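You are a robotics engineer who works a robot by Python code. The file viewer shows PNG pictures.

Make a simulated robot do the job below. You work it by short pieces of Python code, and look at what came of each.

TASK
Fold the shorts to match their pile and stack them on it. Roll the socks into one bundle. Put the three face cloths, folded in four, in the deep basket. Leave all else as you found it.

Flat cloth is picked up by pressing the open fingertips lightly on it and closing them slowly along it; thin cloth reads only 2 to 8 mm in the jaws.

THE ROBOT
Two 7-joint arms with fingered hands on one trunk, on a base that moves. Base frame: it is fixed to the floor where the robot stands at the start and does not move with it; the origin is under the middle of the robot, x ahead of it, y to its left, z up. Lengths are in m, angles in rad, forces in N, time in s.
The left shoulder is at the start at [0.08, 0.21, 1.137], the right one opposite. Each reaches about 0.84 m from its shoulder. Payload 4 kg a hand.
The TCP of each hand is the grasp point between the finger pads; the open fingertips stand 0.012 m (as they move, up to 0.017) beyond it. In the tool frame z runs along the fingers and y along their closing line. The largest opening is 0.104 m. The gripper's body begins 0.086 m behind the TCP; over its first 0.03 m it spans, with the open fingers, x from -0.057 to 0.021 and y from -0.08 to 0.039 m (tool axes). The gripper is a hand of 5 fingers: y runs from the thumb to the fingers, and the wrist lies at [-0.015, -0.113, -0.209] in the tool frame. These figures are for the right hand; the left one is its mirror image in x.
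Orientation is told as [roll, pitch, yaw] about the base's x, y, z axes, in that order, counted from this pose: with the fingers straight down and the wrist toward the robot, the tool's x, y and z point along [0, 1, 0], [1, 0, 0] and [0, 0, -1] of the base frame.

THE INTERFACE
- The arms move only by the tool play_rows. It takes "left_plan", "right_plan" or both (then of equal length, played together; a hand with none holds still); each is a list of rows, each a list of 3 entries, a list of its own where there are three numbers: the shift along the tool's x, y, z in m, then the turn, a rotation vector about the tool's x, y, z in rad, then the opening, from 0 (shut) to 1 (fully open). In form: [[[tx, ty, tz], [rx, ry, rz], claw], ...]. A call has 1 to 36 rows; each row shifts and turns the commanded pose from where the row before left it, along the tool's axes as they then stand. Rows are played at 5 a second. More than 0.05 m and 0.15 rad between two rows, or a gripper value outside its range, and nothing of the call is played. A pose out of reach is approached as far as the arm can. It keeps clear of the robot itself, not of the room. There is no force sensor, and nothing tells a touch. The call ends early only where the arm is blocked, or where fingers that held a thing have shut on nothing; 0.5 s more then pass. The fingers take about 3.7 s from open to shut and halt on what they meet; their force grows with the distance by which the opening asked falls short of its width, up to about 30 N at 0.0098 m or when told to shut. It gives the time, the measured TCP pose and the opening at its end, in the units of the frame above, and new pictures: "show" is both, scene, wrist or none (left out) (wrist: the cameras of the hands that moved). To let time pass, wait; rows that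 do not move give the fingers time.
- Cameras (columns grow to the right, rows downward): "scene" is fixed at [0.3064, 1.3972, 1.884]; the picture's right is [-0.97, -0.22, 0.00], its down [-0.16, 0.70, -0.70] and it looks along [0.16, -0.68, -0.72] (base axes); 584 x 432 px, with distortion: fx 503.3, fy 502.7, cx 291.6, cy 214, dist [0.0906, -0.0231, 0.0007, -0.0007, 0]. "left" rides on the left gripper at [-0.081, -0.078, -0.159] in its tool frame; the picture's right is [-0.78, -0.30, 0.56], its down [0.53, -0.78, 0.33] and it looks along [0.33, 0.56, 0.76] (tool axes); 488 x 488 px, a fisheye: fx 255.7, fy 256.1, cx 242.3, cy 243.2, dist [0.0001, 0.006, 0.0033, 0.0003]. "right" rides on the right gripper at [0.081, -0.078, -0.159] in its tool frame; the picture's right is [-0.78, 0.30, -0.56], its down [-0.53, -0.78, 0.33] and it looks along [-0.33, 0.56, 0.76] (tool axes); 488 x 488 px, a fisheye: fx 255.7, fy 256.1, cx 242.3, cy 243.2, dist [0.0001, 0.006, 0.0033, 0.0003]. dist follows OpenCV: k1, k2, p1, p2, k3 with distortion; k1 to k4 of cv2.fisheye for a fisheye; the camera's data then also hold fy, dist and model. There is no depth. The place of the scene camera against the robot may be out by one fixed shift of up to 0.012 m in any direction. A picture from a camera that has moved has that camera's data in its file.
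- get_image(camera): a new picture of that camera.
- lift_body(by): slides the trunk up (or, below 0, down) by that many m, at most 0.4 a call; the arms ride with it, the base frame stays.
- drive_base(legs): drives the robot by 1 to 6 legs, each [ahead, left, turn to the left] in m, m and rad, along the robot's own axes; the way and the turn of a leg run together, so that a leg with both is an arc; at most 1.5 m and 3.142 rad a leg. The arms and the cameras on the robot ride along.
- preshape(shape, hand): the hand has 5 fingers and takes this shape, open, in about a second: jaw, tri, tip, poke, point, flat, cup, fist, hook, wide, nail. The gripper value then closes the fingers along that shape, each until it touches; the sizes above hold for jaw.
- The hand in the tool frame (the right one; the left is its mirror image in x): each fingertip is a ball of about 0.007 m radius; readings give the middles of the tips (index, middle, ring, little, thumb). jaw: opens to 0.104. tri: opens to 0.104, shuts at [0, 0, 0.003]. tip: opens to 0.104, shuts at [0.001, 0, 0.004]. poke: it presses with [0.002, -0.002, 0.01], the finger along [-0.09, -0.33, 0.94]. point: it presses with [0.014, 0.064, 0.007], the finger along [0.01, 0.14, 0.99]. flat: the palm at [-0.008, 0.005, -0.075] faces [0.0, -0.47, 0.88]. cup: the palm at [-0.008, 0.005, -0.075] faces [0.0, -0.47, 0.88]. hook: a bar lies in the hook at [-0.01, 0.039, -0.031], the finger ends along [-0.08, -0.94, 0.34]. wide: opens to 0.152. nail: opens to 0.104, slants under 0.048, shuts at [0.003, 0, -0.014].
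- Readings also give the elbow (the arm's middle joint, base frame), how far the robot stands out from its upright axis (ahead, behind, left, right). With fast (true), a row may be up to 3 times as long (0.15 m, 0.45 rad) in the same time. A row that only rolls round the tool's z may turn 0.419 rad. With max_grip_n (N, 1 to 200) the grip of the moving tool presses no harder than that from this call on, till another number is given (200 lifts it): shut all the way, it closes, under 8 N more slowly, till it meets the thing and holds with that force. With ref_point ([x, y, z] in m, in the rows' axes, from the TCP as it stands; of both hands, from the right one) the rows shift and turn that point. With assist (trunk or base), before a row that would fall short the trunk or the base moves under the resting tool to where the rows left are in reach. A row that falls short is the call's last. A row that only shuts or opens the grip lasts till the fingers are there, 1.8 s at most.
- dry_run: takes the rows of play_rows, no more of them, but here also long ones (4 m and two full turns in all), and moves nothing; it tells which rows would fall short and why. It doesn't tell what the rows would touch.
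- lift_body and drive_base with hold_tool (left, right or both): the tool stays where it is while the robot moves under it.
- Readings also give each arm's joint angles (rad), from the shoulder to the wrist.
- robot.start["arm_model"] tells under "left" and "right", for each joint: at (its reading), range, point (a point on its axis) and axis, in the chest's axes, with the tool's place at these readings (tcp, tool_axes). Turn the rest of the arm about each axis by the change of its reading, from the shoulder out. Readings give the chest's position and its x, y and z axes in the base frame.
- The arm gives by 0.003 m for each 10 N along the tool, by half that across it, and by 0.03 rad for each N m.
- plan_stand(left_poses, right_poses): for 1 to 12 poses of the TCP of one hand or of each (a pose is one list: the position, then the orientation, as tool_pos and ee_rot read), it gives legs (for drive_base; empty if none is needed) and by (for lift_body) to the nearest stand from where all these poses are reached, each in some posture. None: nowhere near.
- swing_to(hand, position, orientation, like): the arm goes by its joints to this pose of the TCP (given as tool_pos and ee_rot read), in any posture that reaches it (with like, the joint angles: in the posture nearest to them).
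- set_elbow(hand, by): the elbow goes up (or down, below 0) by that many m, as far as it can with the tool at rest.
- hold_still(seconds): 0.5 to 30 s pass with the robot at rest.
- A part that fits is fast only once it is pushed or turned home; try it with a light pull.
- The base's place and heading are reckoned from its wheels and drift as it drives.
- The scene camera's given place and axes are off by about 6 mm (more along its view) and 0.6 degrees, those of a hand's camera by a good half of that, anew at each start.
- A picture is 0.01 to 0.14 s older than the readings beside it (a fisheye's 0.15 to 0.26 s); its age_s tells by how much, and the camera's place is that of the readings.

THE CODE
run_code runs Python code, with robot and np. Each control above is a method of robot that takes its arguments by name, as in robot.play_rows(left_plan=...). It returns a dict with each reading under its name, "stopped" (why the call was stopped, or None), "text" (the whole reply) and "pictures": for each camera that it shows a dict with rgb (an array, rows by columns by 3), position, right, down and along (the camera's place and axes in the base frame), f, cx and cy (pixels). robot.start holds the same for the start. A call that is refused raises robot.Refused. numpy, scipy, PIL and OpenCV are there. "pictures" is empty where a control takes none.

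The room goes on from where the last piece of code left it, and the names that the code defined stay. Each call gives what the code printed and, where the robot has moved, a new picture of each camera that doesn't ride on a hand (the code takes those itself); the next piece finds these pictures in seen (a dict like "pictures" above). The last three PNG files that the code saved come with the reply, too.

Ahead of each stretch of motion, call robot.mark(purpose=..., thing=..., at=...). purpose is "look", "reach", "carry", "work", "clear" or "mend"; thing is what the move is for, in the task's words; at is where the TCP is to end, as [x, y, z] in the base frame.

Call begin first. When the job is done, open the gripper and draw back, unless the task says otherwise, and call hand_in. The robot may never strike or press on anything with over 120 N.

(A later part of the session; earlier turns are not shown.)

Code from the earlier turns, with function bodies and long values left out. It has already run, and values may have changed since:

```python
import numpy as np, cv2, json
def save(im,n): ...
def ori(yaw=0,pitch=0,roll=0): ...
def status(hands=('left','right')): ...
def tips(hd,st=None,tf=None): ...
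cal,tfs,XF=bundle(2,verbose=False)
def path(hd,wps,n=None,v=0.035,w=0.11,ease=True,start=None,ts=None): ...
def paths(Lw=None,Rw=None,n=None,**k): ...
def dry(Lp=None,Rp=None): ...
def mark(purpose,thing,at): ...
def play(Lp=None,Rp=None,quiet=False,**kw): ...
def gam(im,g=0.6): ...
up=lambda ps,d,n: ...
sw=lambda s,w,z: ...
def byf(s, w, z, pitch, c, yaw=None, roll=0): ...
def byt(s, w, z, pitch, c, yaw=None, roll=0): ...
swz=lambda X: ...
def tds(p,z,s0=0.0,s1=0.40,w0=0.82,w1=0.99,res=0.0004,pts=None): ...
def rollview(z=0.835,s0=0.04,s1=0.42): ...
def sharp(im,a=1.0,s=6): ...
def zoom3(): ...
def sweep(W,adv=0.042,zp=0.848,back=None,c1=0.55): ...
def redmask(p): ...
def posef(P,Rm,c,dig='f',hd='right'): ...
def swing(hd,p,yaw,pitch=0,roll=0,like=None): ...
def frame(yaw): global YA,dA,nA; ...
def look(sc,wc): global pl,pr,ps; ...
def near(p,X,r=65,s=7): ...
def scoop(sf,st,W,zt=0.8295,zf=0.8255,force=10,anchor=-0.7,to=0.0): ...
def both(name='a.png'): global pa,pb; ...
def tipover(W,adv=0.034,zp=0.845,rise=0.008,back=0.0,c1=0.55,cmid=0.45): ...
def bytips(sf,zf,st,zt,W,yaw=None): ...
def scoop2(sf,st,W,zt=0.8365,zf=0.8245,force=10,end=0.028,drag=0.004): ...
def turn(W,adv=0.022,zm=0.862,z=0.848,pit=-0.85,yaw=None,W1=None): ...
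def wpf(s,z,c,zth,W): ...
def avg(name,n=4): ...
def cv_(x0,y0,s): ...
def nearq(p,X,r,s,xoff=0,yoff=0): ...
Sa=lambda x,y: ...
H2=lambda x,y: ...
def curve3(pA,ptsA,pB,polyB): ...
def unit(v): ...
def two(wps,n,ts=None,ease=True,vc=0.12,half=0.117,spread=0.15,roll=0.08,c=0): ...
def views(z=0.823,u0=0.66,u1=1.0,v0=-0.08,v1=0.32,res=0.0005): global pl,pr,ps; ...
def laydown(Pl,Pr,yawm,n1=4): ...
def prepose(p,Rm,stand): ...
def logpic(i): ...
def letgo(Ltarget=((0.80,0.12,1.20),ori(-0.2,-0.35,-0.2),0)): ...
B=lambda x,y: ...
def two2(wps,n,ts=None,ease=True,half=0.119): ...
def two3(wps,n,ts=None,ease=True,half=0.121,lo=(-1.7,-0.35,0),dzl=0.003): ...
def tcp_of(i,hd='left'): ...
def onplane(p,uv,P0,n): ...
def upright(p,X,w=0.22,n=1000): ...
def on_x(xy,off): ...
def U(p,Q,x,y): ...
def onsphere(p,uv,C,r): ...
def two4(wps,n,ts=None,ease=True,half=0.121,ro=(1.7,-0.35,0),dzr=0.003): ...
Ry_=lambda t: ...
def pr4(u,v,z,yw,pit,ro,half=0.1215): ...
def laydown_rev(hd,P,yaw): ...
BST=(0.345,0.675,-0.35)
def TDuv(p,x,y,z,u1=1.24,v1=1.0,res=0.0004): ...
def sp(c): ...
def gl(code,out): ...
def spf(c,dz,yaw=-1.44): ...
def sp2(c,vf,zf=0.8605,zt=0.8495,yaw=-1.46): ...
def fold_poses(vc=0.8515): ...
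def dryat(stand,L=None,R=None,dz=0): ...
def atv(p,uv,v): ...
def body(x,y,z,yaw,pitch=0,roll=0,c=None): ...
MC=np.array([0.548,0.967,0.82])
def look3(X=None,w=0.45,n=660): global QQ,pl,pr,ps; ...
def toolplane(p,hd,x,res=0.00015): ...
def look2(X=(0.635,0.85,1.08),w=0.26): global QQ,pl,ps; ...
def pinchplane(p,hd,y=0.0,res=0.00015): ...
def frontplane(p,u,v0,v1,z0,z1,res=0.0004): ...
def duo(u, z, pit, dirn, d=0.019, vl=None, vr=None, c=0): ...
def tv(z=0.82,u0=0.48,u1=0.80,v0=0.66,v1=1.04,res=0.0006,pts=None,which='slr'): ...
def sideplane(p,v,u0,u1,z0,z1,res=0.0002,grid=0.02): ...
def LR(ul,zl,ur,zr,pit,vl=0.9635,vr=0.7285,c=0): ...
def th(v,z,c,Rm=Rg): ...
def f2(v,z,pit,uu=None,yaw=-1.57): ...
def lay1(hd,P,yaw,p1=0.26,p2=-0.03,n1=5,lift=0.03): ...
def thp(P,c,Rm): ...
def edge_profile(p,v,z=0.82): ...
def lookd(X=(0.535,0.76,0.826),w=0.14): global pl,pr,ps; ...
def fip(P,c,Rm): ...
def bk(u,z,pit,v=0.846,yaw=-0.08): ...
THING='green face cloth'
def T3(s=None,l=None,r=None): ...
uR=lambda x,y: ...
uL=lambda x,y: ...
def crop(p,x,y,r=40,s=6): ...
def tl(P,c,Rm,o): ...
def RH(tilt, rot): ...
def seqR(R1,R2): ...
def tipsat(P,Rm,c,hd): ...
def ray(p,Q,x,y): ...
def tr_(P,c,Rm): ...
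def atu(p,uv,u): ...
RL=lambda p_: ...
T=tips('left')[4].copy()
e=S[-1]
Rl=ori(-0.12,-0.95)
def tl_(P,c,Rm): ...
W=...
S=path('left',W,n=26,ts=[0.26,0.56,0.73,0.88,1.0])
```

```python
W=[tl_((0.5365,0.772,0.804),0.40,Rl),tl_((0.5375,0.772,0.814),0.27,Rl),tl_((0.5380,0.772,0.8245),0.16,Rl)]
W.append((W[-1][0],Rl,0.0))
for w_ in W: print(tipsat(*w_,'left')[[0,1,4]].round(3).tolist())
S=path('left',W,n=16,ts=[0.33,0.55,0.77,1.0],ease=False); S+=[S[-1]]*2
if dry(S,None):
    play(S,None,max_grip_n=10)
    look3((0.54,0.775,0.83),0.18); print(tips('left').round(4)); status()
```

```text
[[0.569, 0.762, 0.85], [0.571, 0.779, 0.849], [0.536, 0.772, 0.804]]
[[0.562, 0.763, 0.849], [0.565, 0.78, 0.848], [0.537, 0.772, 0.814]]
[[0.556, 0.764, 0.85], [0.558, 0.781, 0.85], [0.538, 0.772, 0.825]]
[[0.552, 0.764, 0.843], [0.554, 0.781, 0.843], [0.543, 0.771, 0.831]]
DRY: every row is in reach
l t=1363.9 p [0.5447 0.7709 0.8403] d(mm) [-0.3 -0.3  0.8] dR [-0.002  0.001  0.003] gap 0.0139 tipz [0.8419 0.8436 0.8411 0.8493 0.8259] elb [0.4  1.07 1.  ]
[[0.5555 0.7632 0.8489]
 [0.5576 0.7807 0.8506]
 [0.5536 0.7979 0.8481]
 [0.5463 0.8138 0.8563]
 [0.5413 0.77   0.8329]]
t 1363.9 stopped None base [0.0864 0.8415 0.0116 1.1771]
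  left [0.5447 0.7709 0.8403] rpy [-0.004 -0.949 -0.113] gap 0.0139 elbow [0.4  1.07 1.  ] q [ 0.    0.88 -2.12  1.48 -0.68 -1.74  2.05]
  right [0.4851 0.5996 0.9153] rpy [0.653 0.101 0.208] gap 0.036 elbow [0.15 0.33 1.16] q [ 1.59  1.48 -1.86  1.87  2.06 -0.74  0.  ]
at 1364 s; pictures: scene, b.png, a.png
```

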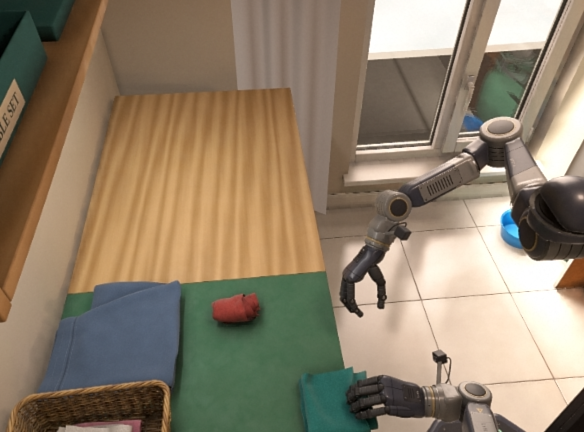

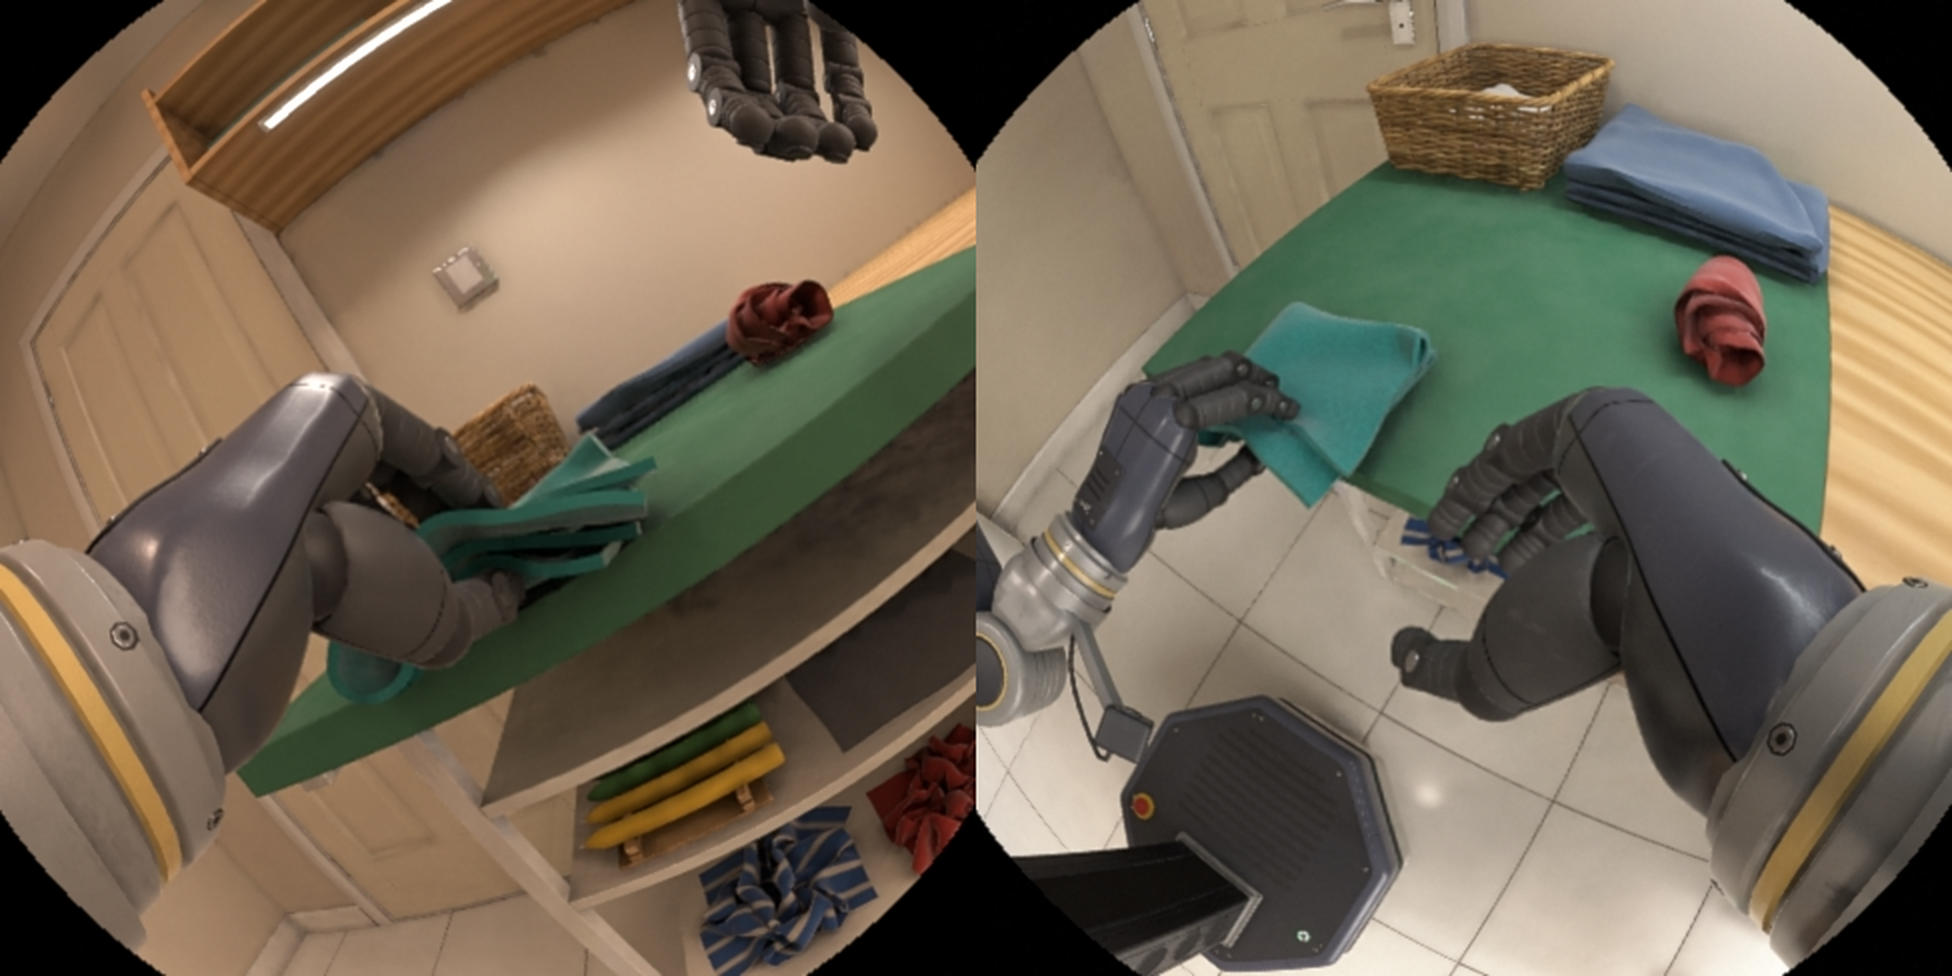

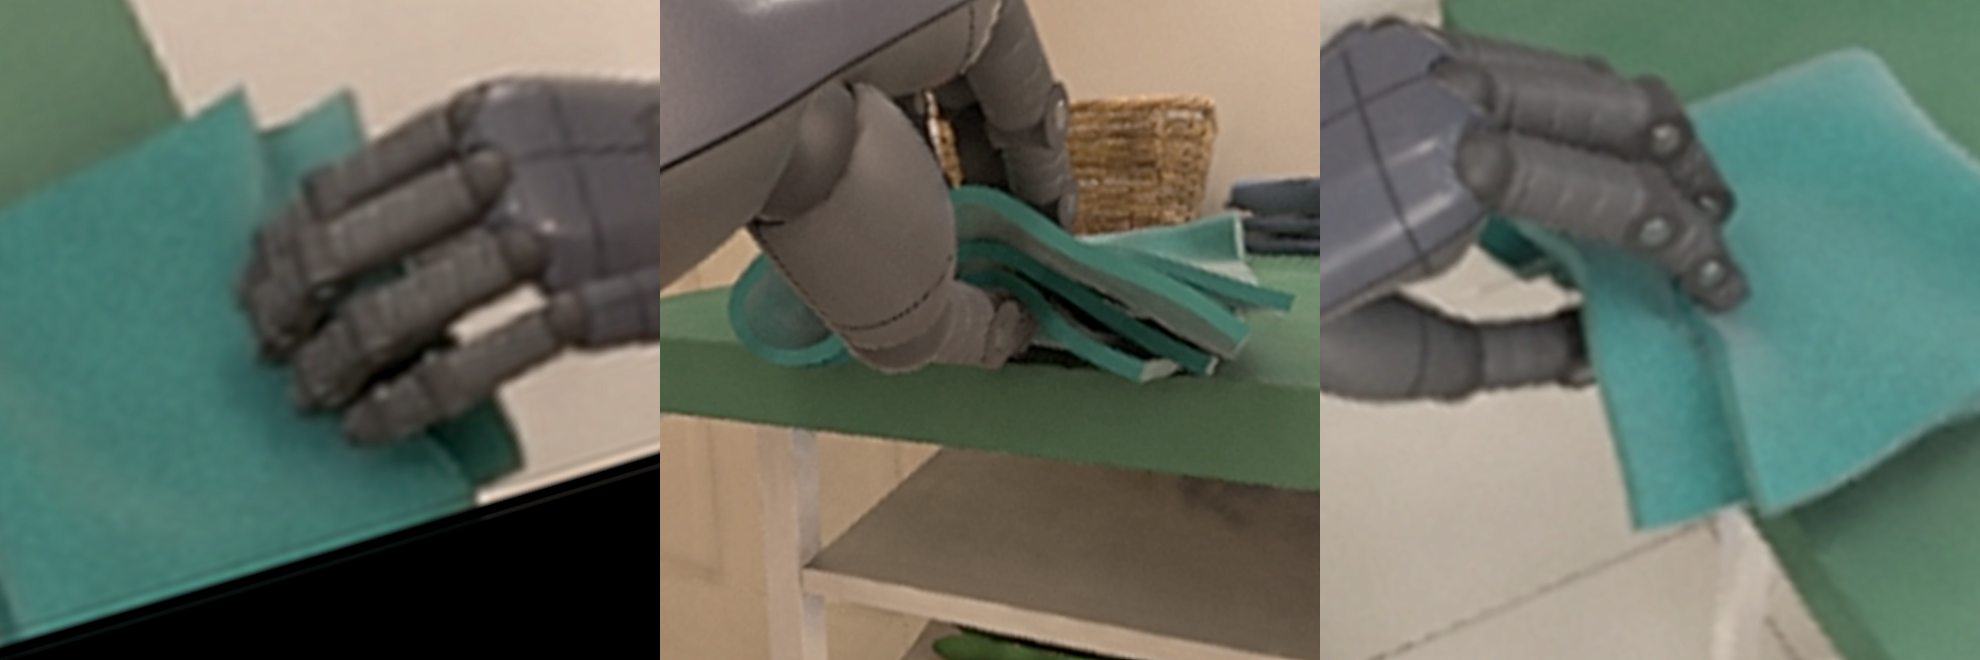

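```python
pr=avg('right',4); pl=avg('left',4)
X=tips('left')[0]
im,Q=upright(pr,X,0.09,950); a=sharp(gam(im,0.7),1.0,8)
im2,Q2=upright(pl,X,0.10,950); b=sharp(gam(im2,0.7),1.0,8)
save(np.hstack([a,b]),'a.png')
print('top corner',T3(s=(242,88),l=(1293,300),r=(1762,516)),'2nd',T3(s=(350,90),l=(1247,337),r=(1636,531)))
print('top edge',T3(s=(270,190),r=(1725,370)))
```

```text
top corner (array([0.5343, 0.7013, 0.8417]), [0.0014, 0.0014, 0.0009]) 2nd (array([0.5068, 0.7117, 0.8381]), [0.0013, 0.0018, 0.0008])
top edge (array([0.5424, 0.7384, 0.8502]), [0.0004, 0.0004])
at 1364 s; pictures: a.png
```

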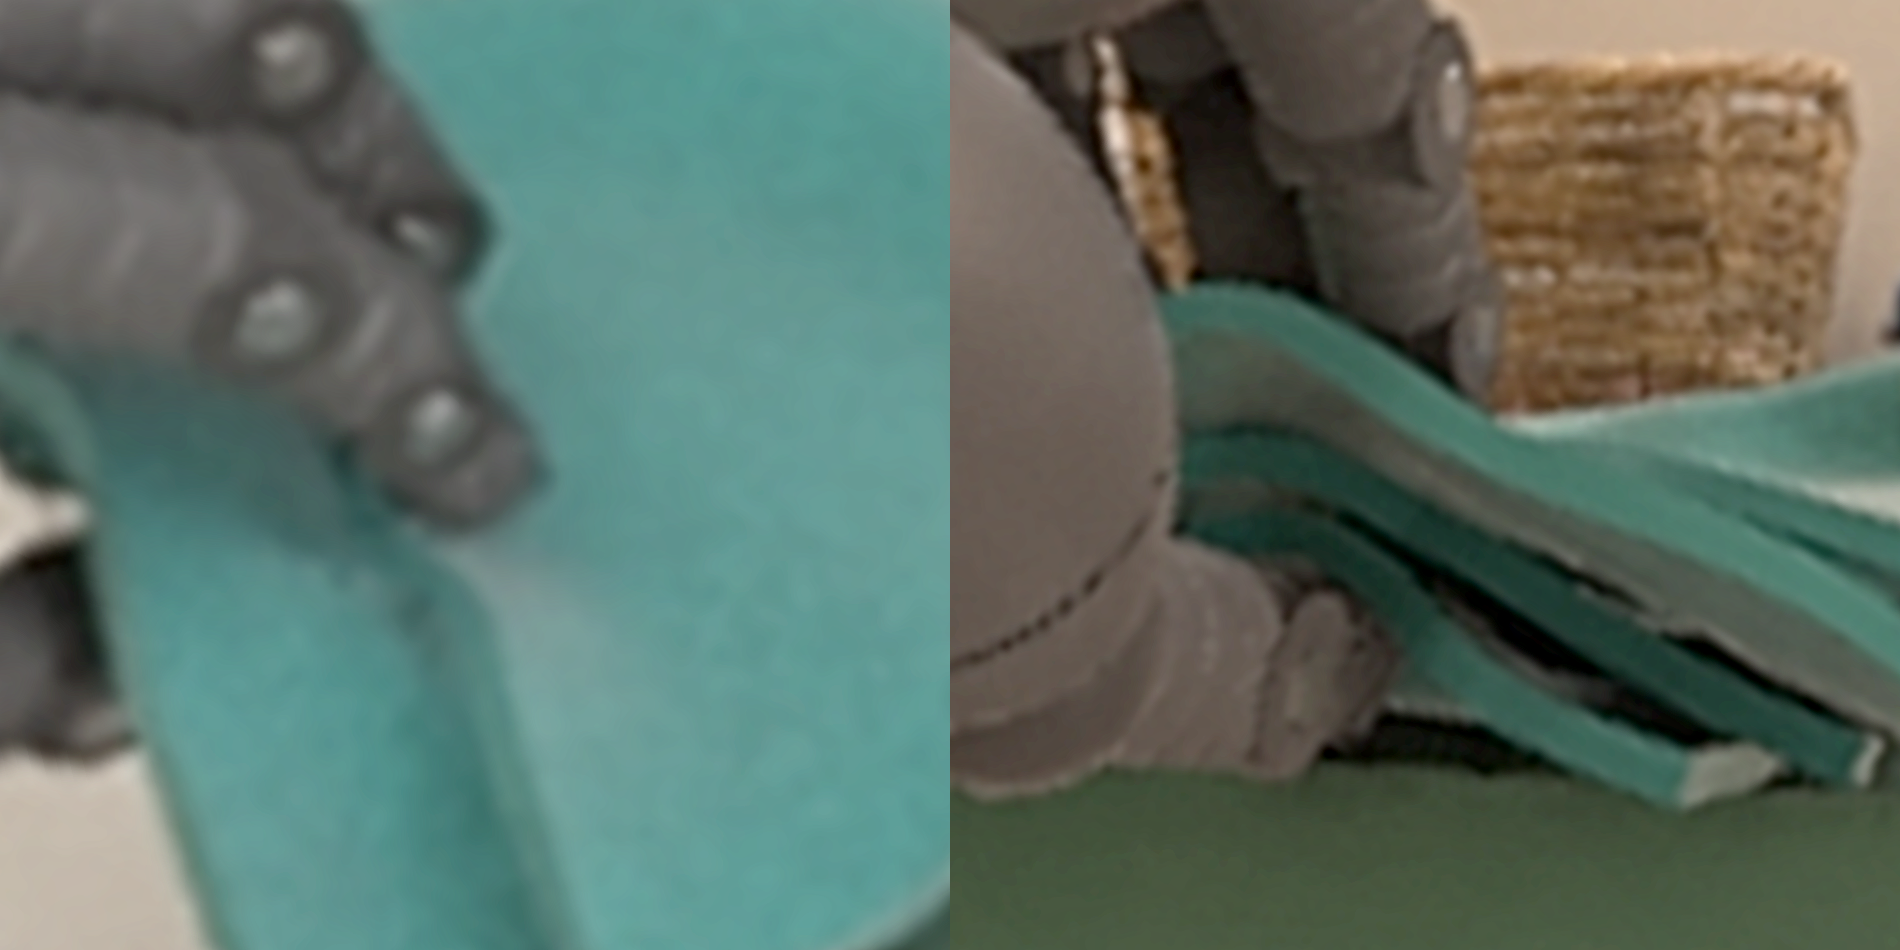

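```python
W=[tl_((0.5378,0.772,0.825),0.26,Rl),tl_((0.5365,0.772,0.812),0.41,Rl),tl_((0.5365,0.772,0.7985),0.41,Rl),tl_((0.5372,0.772,0.8105),0.27,Rl),tl_((0.5380,0.772,0.8235),0.16,Rl)]
W.append((W[-1][0],Rl,0.0))
for w_ in W: print(tipsat(*w_,'left')[[0,1,4]].round(3).tolist())
S=path('left',W,n=27,ts=np.array([6,10,14,18,22,27])/27,ease=False); S+=[S[-1]]*2
if dry(S,None):
    mark('mend',THING,W[-1][0])
    play(S,None,max_grip_n=10)
    look3((0.54,0.775,0.83),0.18); print(tips('left').round(4)); status()
```

```text
[[0.562, 0.763, 0.859], [0.564, 0.78, 0.859], [0.538, 0.772, 0.825]]
[[0.57, 0.762, 0.859], [0.572, 0.779, 0.858], [0.536, 0.772, 0.812]]
[[0.57, 0.762, 0.845], [0.572, 0.779, 0.845], [0.536, 0.772, 0.799]]
[[0.562, 0.763, 0.845], [0.564, 0.78, 0.845], [0.537, 0.772, 0.811]]
[[0.556, 0.764, 0.849], [0.558, 0.781, 0.849], [0.538, 0.772, 0.824]]
[[0.552, 0.764, 0.842], [0.554, 0.781, 0.842], [0.543, 0.771, 0.83]]
DRY: every row is in reach
l t=1371.3 p [0.545  0.7707 0.8393] d(mm) [-0.  -0.5  0.8] dR [-0.002 -0.001  0.003] gap 0.0158 tipz [0.8423 0.8418 0.8401 0.8483 0.8227] elb [0.4  1.07 0.99]
[[0.5554 0.7633 0.8493]
 [0.5579 0.7802 0.8488]
 [0.5538 0.7977 0.8471]
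 [0.5465 0.8137 0.8553]
 [0.5399 0.771  0.8297]]
t 1371.3 stopped None base [0.0864 0.8415 0.0116 1.1771]
  left [0.545  0.7707 0.8393] rpy [-0.004 -0.951 -0.113] gap 0.0158 elbow [0.4  1.07 0.99] q [ 0.01  0.87 -2.11  1.48 -0.7  -1.73  2.04]
  right [0.4851 0.5996 0.9154] rpy [0.653 0.101 0.208] gap 0.036 elbow [0.15 0.33 1.16] q [ 1.59  1.48 -1.86  1.87  2.06 -0.74  0.  ]
at 1371 s; pictures: scene, b.png, a.png
```

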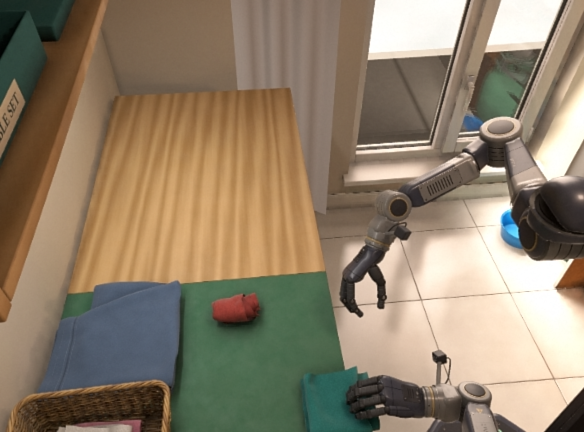

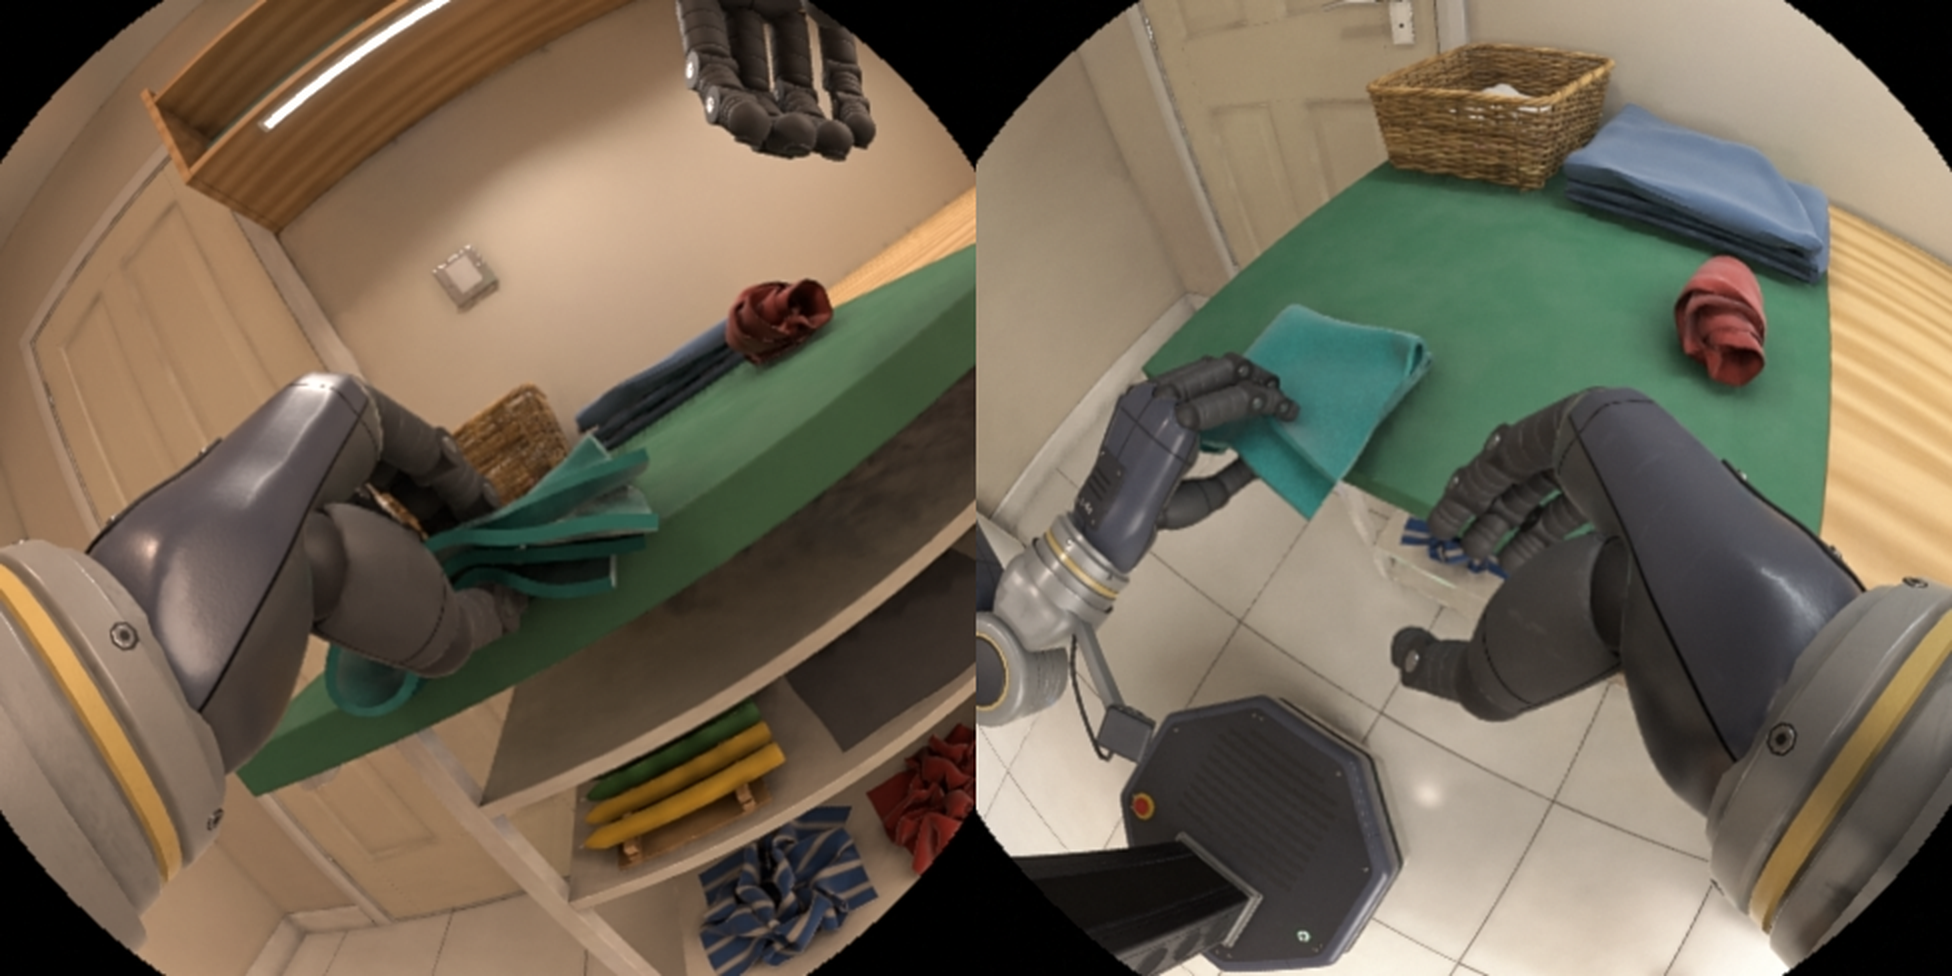

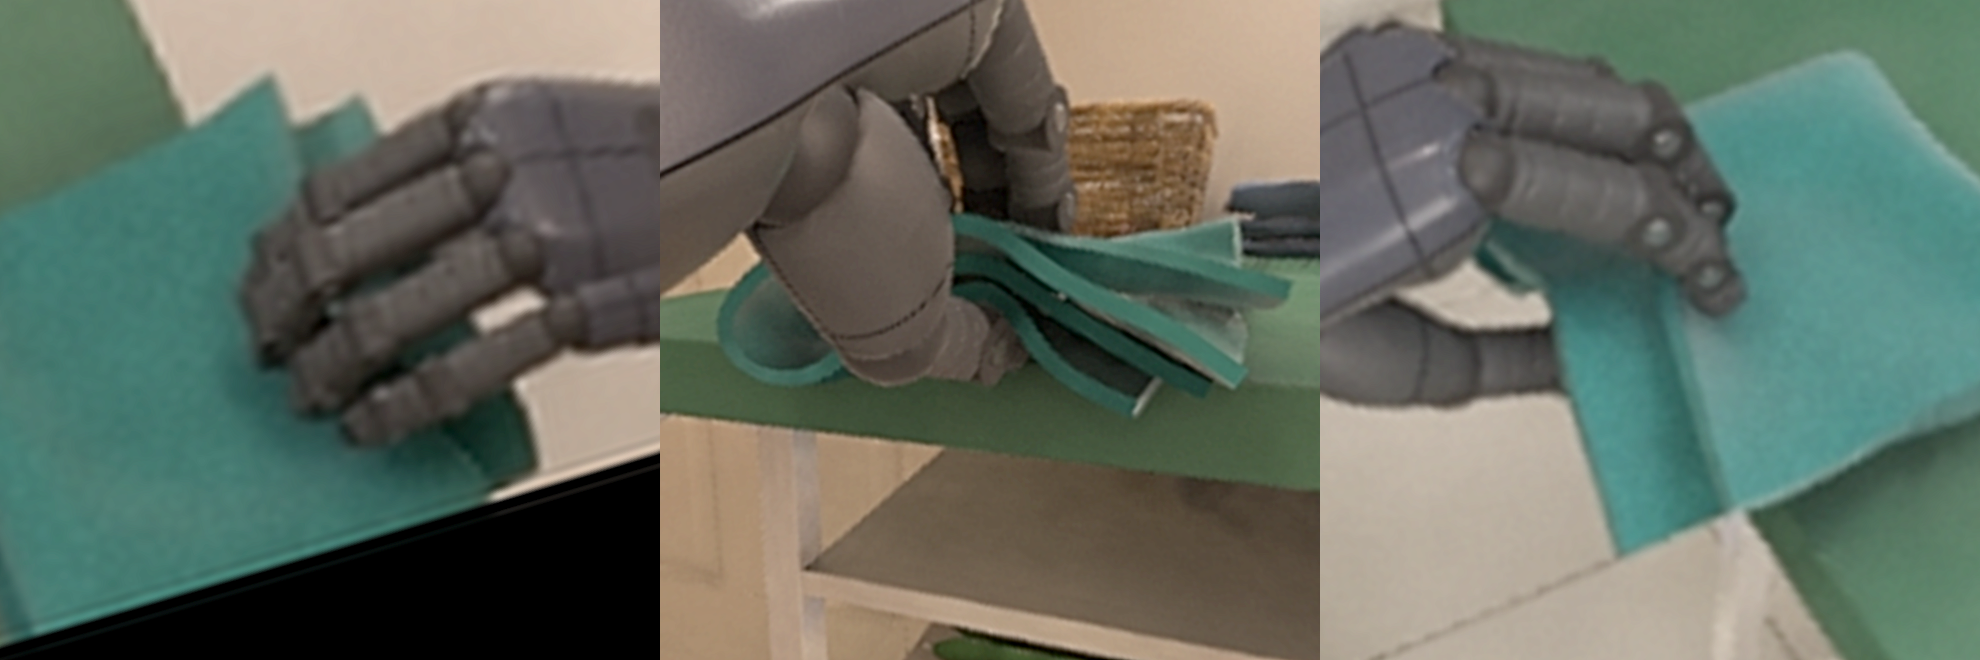

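```python
W=[((0.553,0.772,0.878),ori(-0.10,-0.88),0.0),((0.582,0.773,0.918),ori(-0.06,-0.6),0.0),((0.618,0.774,0.940),ori(-0.03,-0.3),0.0)]
S=path('left',W,n=15,ts=[0.3,0.65,1.0])
if dry(S,None):
    mark('carry',THING,W[-1][0])
    play(S,None)
    look3((0.625,0.775,0.89),0.24); print(tips('left').round(4)); status()
```

```text
DRY: every row is in reach
l t=1374.7 p [0.6188 0.7735 0.9409] d(mm) [ 0.8 -0.5  0.9] dR [ 0.     0.005 -0.001] gap 0.0106 tipz [0.9338 0.9345 0.9358 0.9478 0.9273] elb [0.44 1.09 1.06]
[[0.6311 0.7677 0.9408]
 [0.6316 0.7846 0.9415]
 [0.626  0.8011 0.9428]
 [0.6257 0.8165 0.9548]
 [0.6075 0.7735 0.9343]]
t 1374.7 stopped None base [0.0864 0.8415 0.0116 1.1764]
  left [0.6188 0.7735 0.9409] rpy [-0.    -0.295 -0.031] gap 0.0106 elbow [0.44 1.09 1.06] q [ 0.06  1.2  -1.45  1.6   0.26 -1.55  1.4 ]
  right [0.485  0.5997 0.9153] rpy [0.653 0.101 0.208] gap 0.036 elbow [0.15 0.33 1.16] q [ 1.59  1.48 -1.86  1.87  2.06 -0.74  0.  ]
at 1375 s; pictures: scene, b.png, a.png
```

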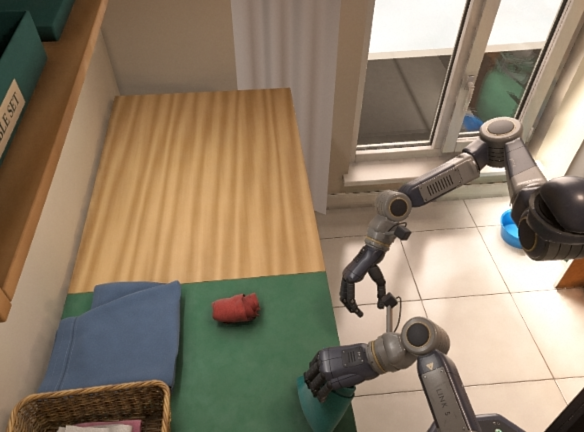

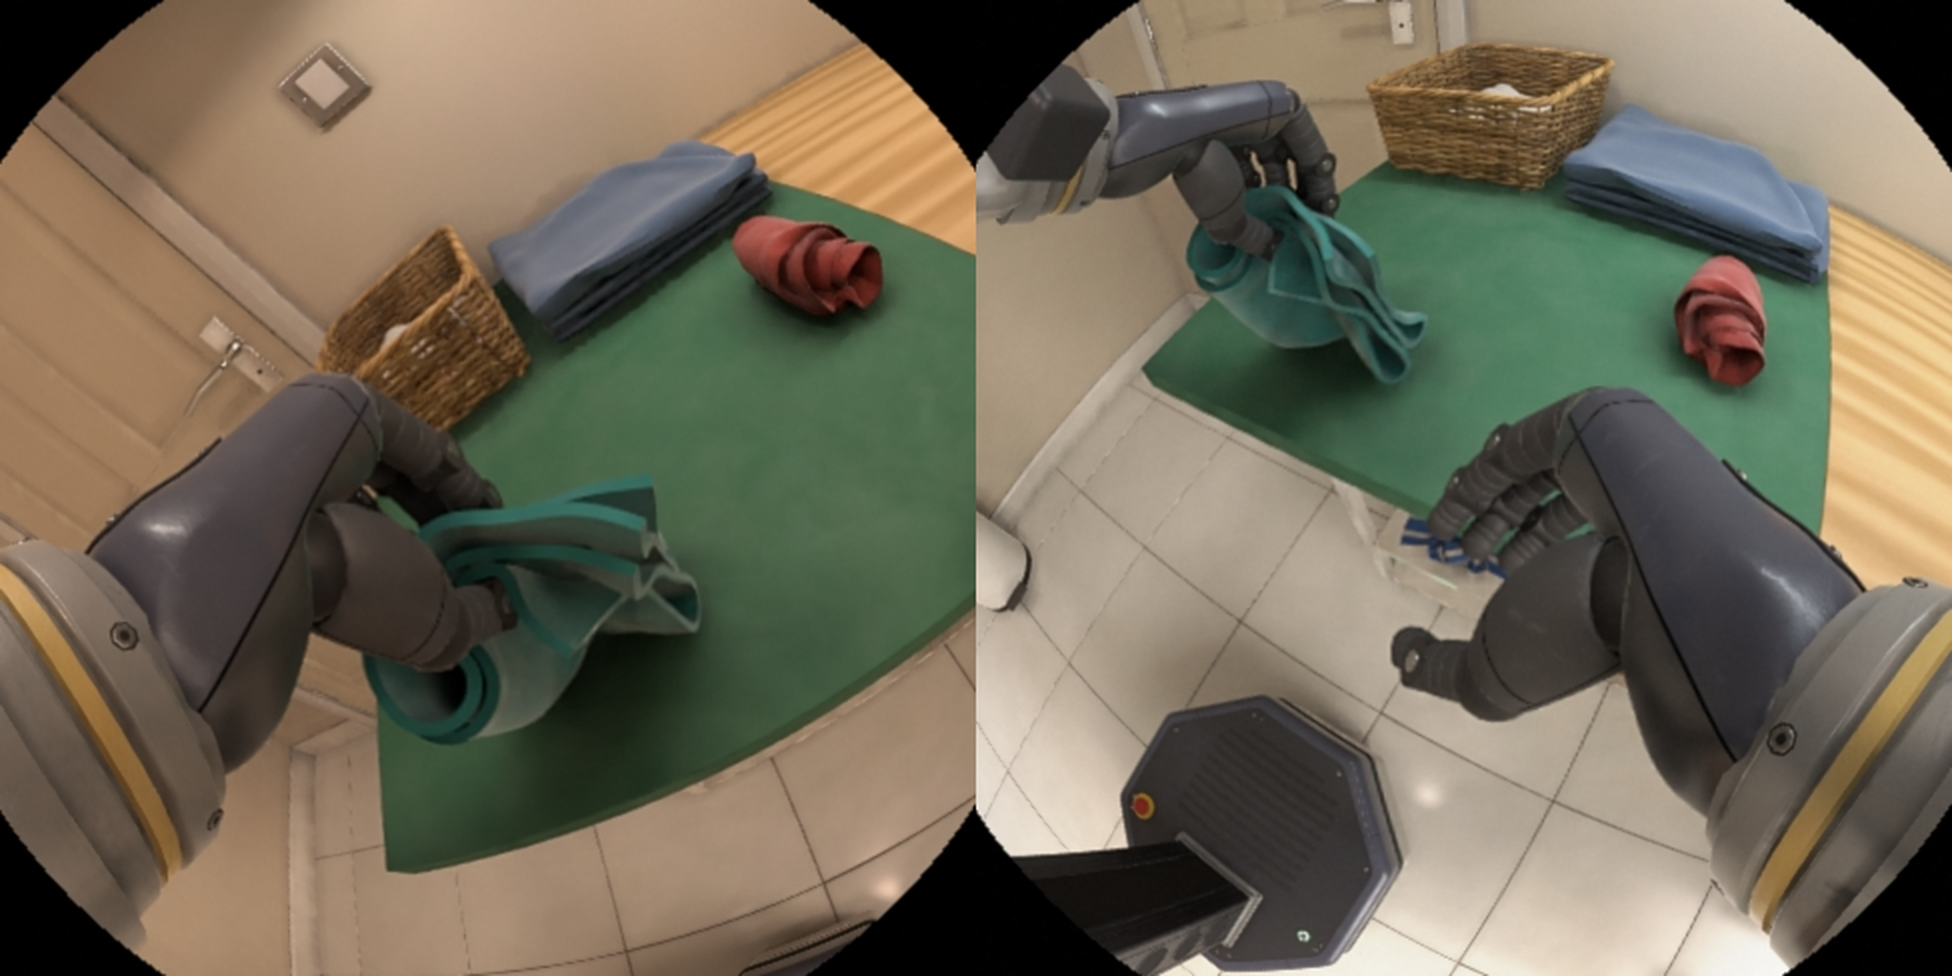

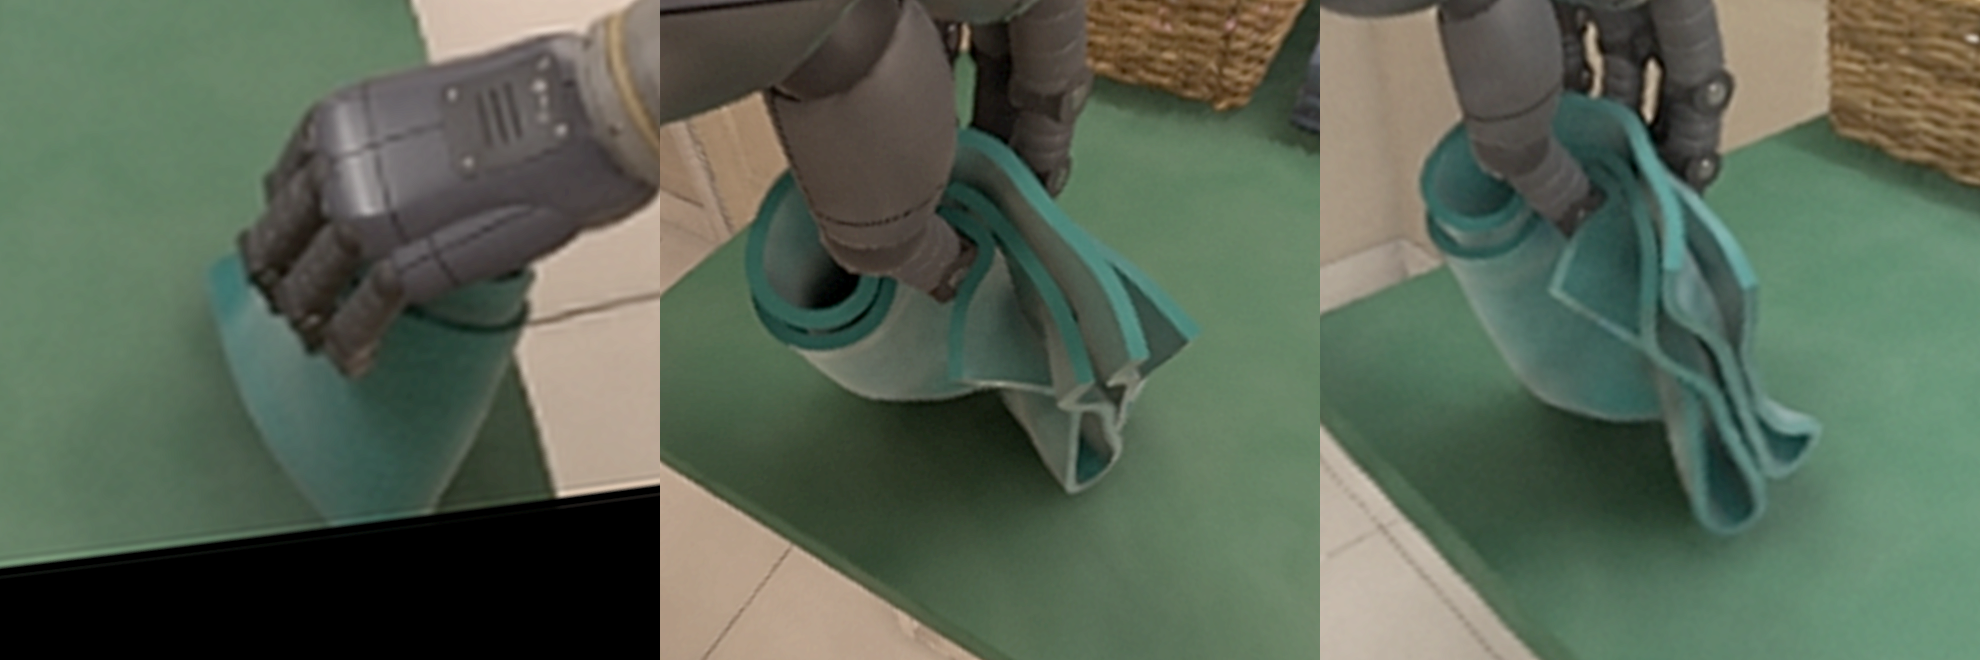

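```python
print(BST, XF, MC)
Lw=[((0.635,0.785,0.985),ori(0,-0.12),0.0),((0.635,0.90,1.085),ori(0,-0.05),0.0)]
Rw=[((0.50,0.59,0.98),ori(0.4,0.08,0.4),0.35),((0.56,0.62,1.10),ori(0.9,0),0.35)]
Lp,Rp=paths(Lw,Rw,n=20,ts=[0.36,1.0])
if dry(Lp,Rp):
    mark('carry',THING,Lw[-1][0])
    play(Lp,Rp)
    look3((0.635,0.90,1.03),0.26); status()
```

```text
(0.345, 0.675, -0.35) {'crotch': array([0.8759, 0.1455, 0.8268]), 'seam': array([ 0.875 , -0.0831,  0.8292]), 'wn': array([ 0.6775, -0.1435,  0.8323]), 'wf': array([ 1.0656, -0.1441,  0.8393]), 'hno': array([0.5636, 0.3316, 0.8266]), 'hni': array([0.8439, 0.3318, 0.8244]), 'hfi': array([0.9118, 0.3318, 0.8252]), 'hfo': array([1.1887, 0.3318, 0.8307]), 'matn': array([0.5478, 0.4169, 0.8191]), 'matf': array([1.2056, 0.4179, 0.8196]), 'gc': array([ 1.1628, -0.242 ,  0.8277]), 's1': array([0.902 , 0.5166, 0.8228]), 's2': array([0.6846, 0.5251, 0.8226]), 's3': array([0.7162, 0.5582, 0.8196]), 'wc': array([ 0.8059, -0.2455,  0.825 ]), 'tile': array([ 0.4141, -0.0004,  0.    ]), 'tc': array([ 0.547, -0.478,  0.82 ])} [0.548 0.967 0.82 ]
DRY: every row is in reach
l t=1380.6 p [0.6357 0.9    1.0854] d(mm) [ 0.7 -0.   0.4] dR [ 0.002 -0.001  0.002] gap 0.0099 tipz [1.076  1.0745 1.0788 1.0907 1.0748] elb [0.44 1.16 1.13]
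r t=1380.6 p [0.561  0.6195 1.1004] d(mm) [ 1.  -0.5  0.4] dR [ 0.006 -0.001  0.008] gap 0.036 tipz [1.0899 1.089  1.0929 1.1056 1.0906] elb [0.27 0.35 1.22]
t 1380.6 stopped None base [0.0864 0.8415 0.0116 1.1766]
  left [0.6357 0.9    1.0854] rpy [ 0.002 -0.051  0.002] gap 0.0099 elbow [0.44 1.16 1.13] q [ 0.31  1.46 -1.03  1.61  0.8  -1.78  0.97]
  right [0.561  0.6195 1.1004] rpy [ 0.003 -0.005  0.908] gap 0.036 elbow [0.27 0.35 1.22] q [ 1.18  1.74 -1.23  1.67  2.   -1.28 -0.34]
at 1381 s; pictures: scene, b.png, a.png
```

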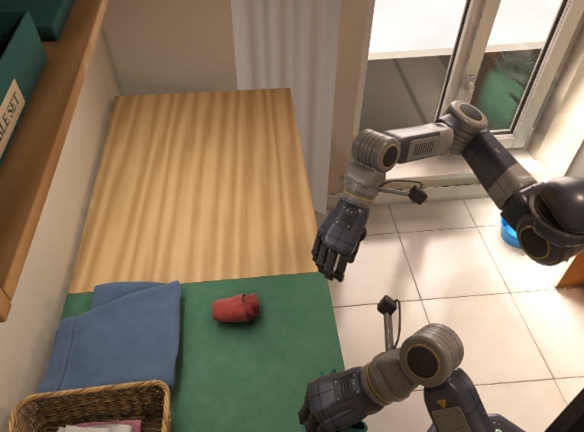

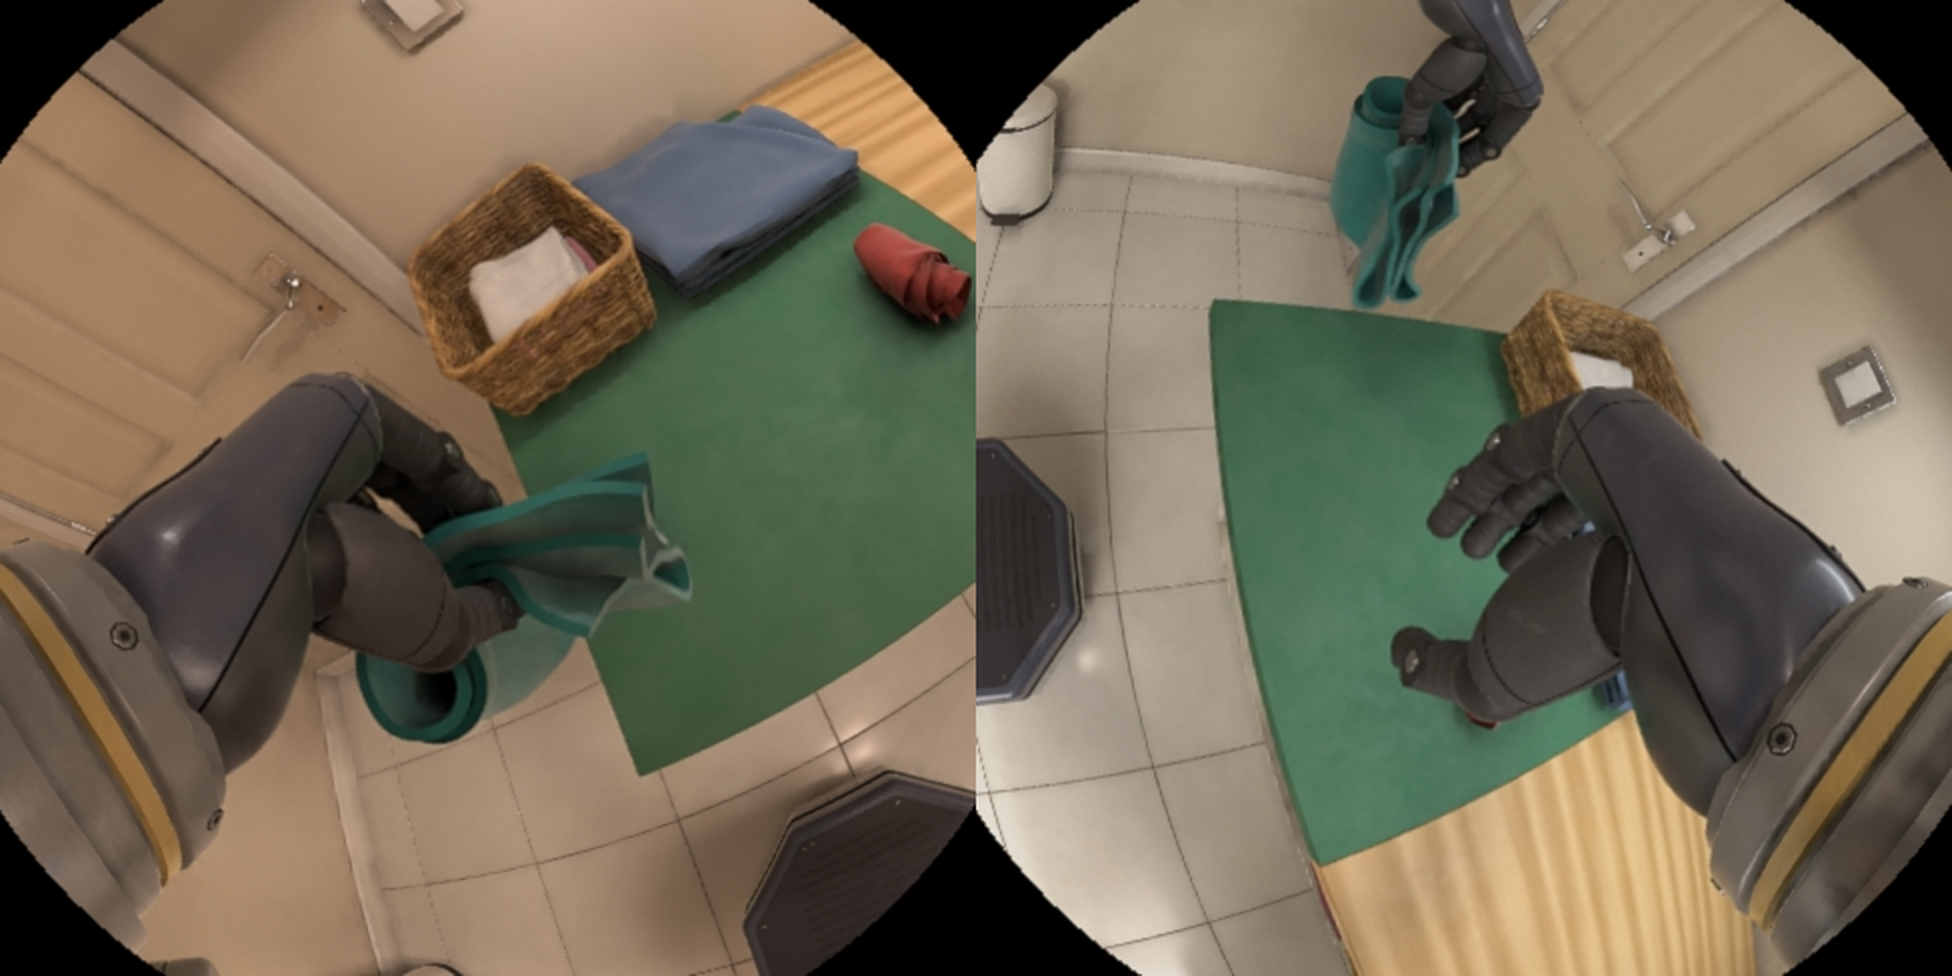

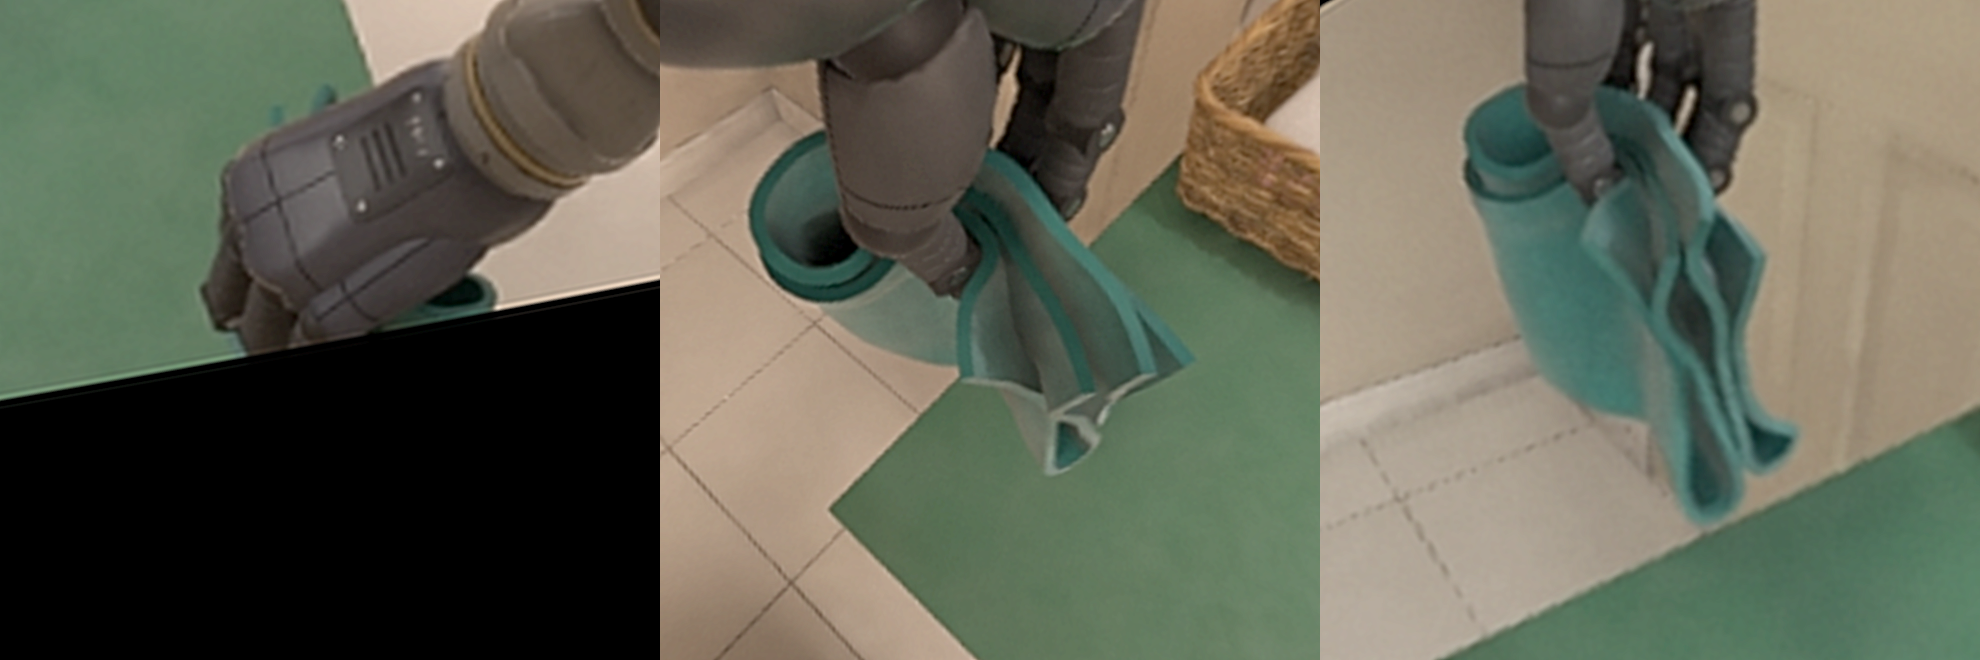

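```python
pr=avg('right',4); pl=avg('left',4)
X=tips('left')[0]+[-0.01,0,-0.015]
im,Q=upright(pr,X,0.13,950); a=sharp(gam(im,0.7),1.0,8)
im2,Q2=upright(pl,X,0.13,950); b=sharp(gam(im2,0.7),1.0,8)
save(np.hstack([a,b]),'a.png'); print(tips('left').round(4))
print('top corner',T3(l=(1194,358),r=(1760,255)),'2nd',T3(l=(1148,372),r=(1705,225)),'3rd',T3(l=(1087,392),r=(1674,255)),'4th',T3(l=(963,378),r=(1586,238)))
print('tube low',T3(l=(1055,472),r=(1712,522)),'curl',T3(l=(810,225),r=(1510,135)))
```

```text
[[0.6466 0.894  1.083 ]
 [0.648  0.9111 1.0815]
 [0.6422 0.9278 1.0858]
 [0.6444 0.9431 1.0977]
 [0.6231 0.8995 1.0818]]
top corner (array([0.6327, 0.8296, 1.0987]), [0.0015, 0.0015]) 2nd (array([0.6148, 0.8347, 1.1116]), [0.0012, 0.0012]) 3rd (array([0.6088, 0.844 , 1.0981]), [0.0, 0.0]) 4th (array([0.5917, 0.87  , 1.097 ]), [0.0004, 0.0004])
tube low (array([0.6292, 0.8512, 0.9684]), [0.0034, 0.0034]) curl (array([0.5923, 0.9247, 1.1126]), [0.0004, 0.0004])
at 1382 s; pictures: a.png
```

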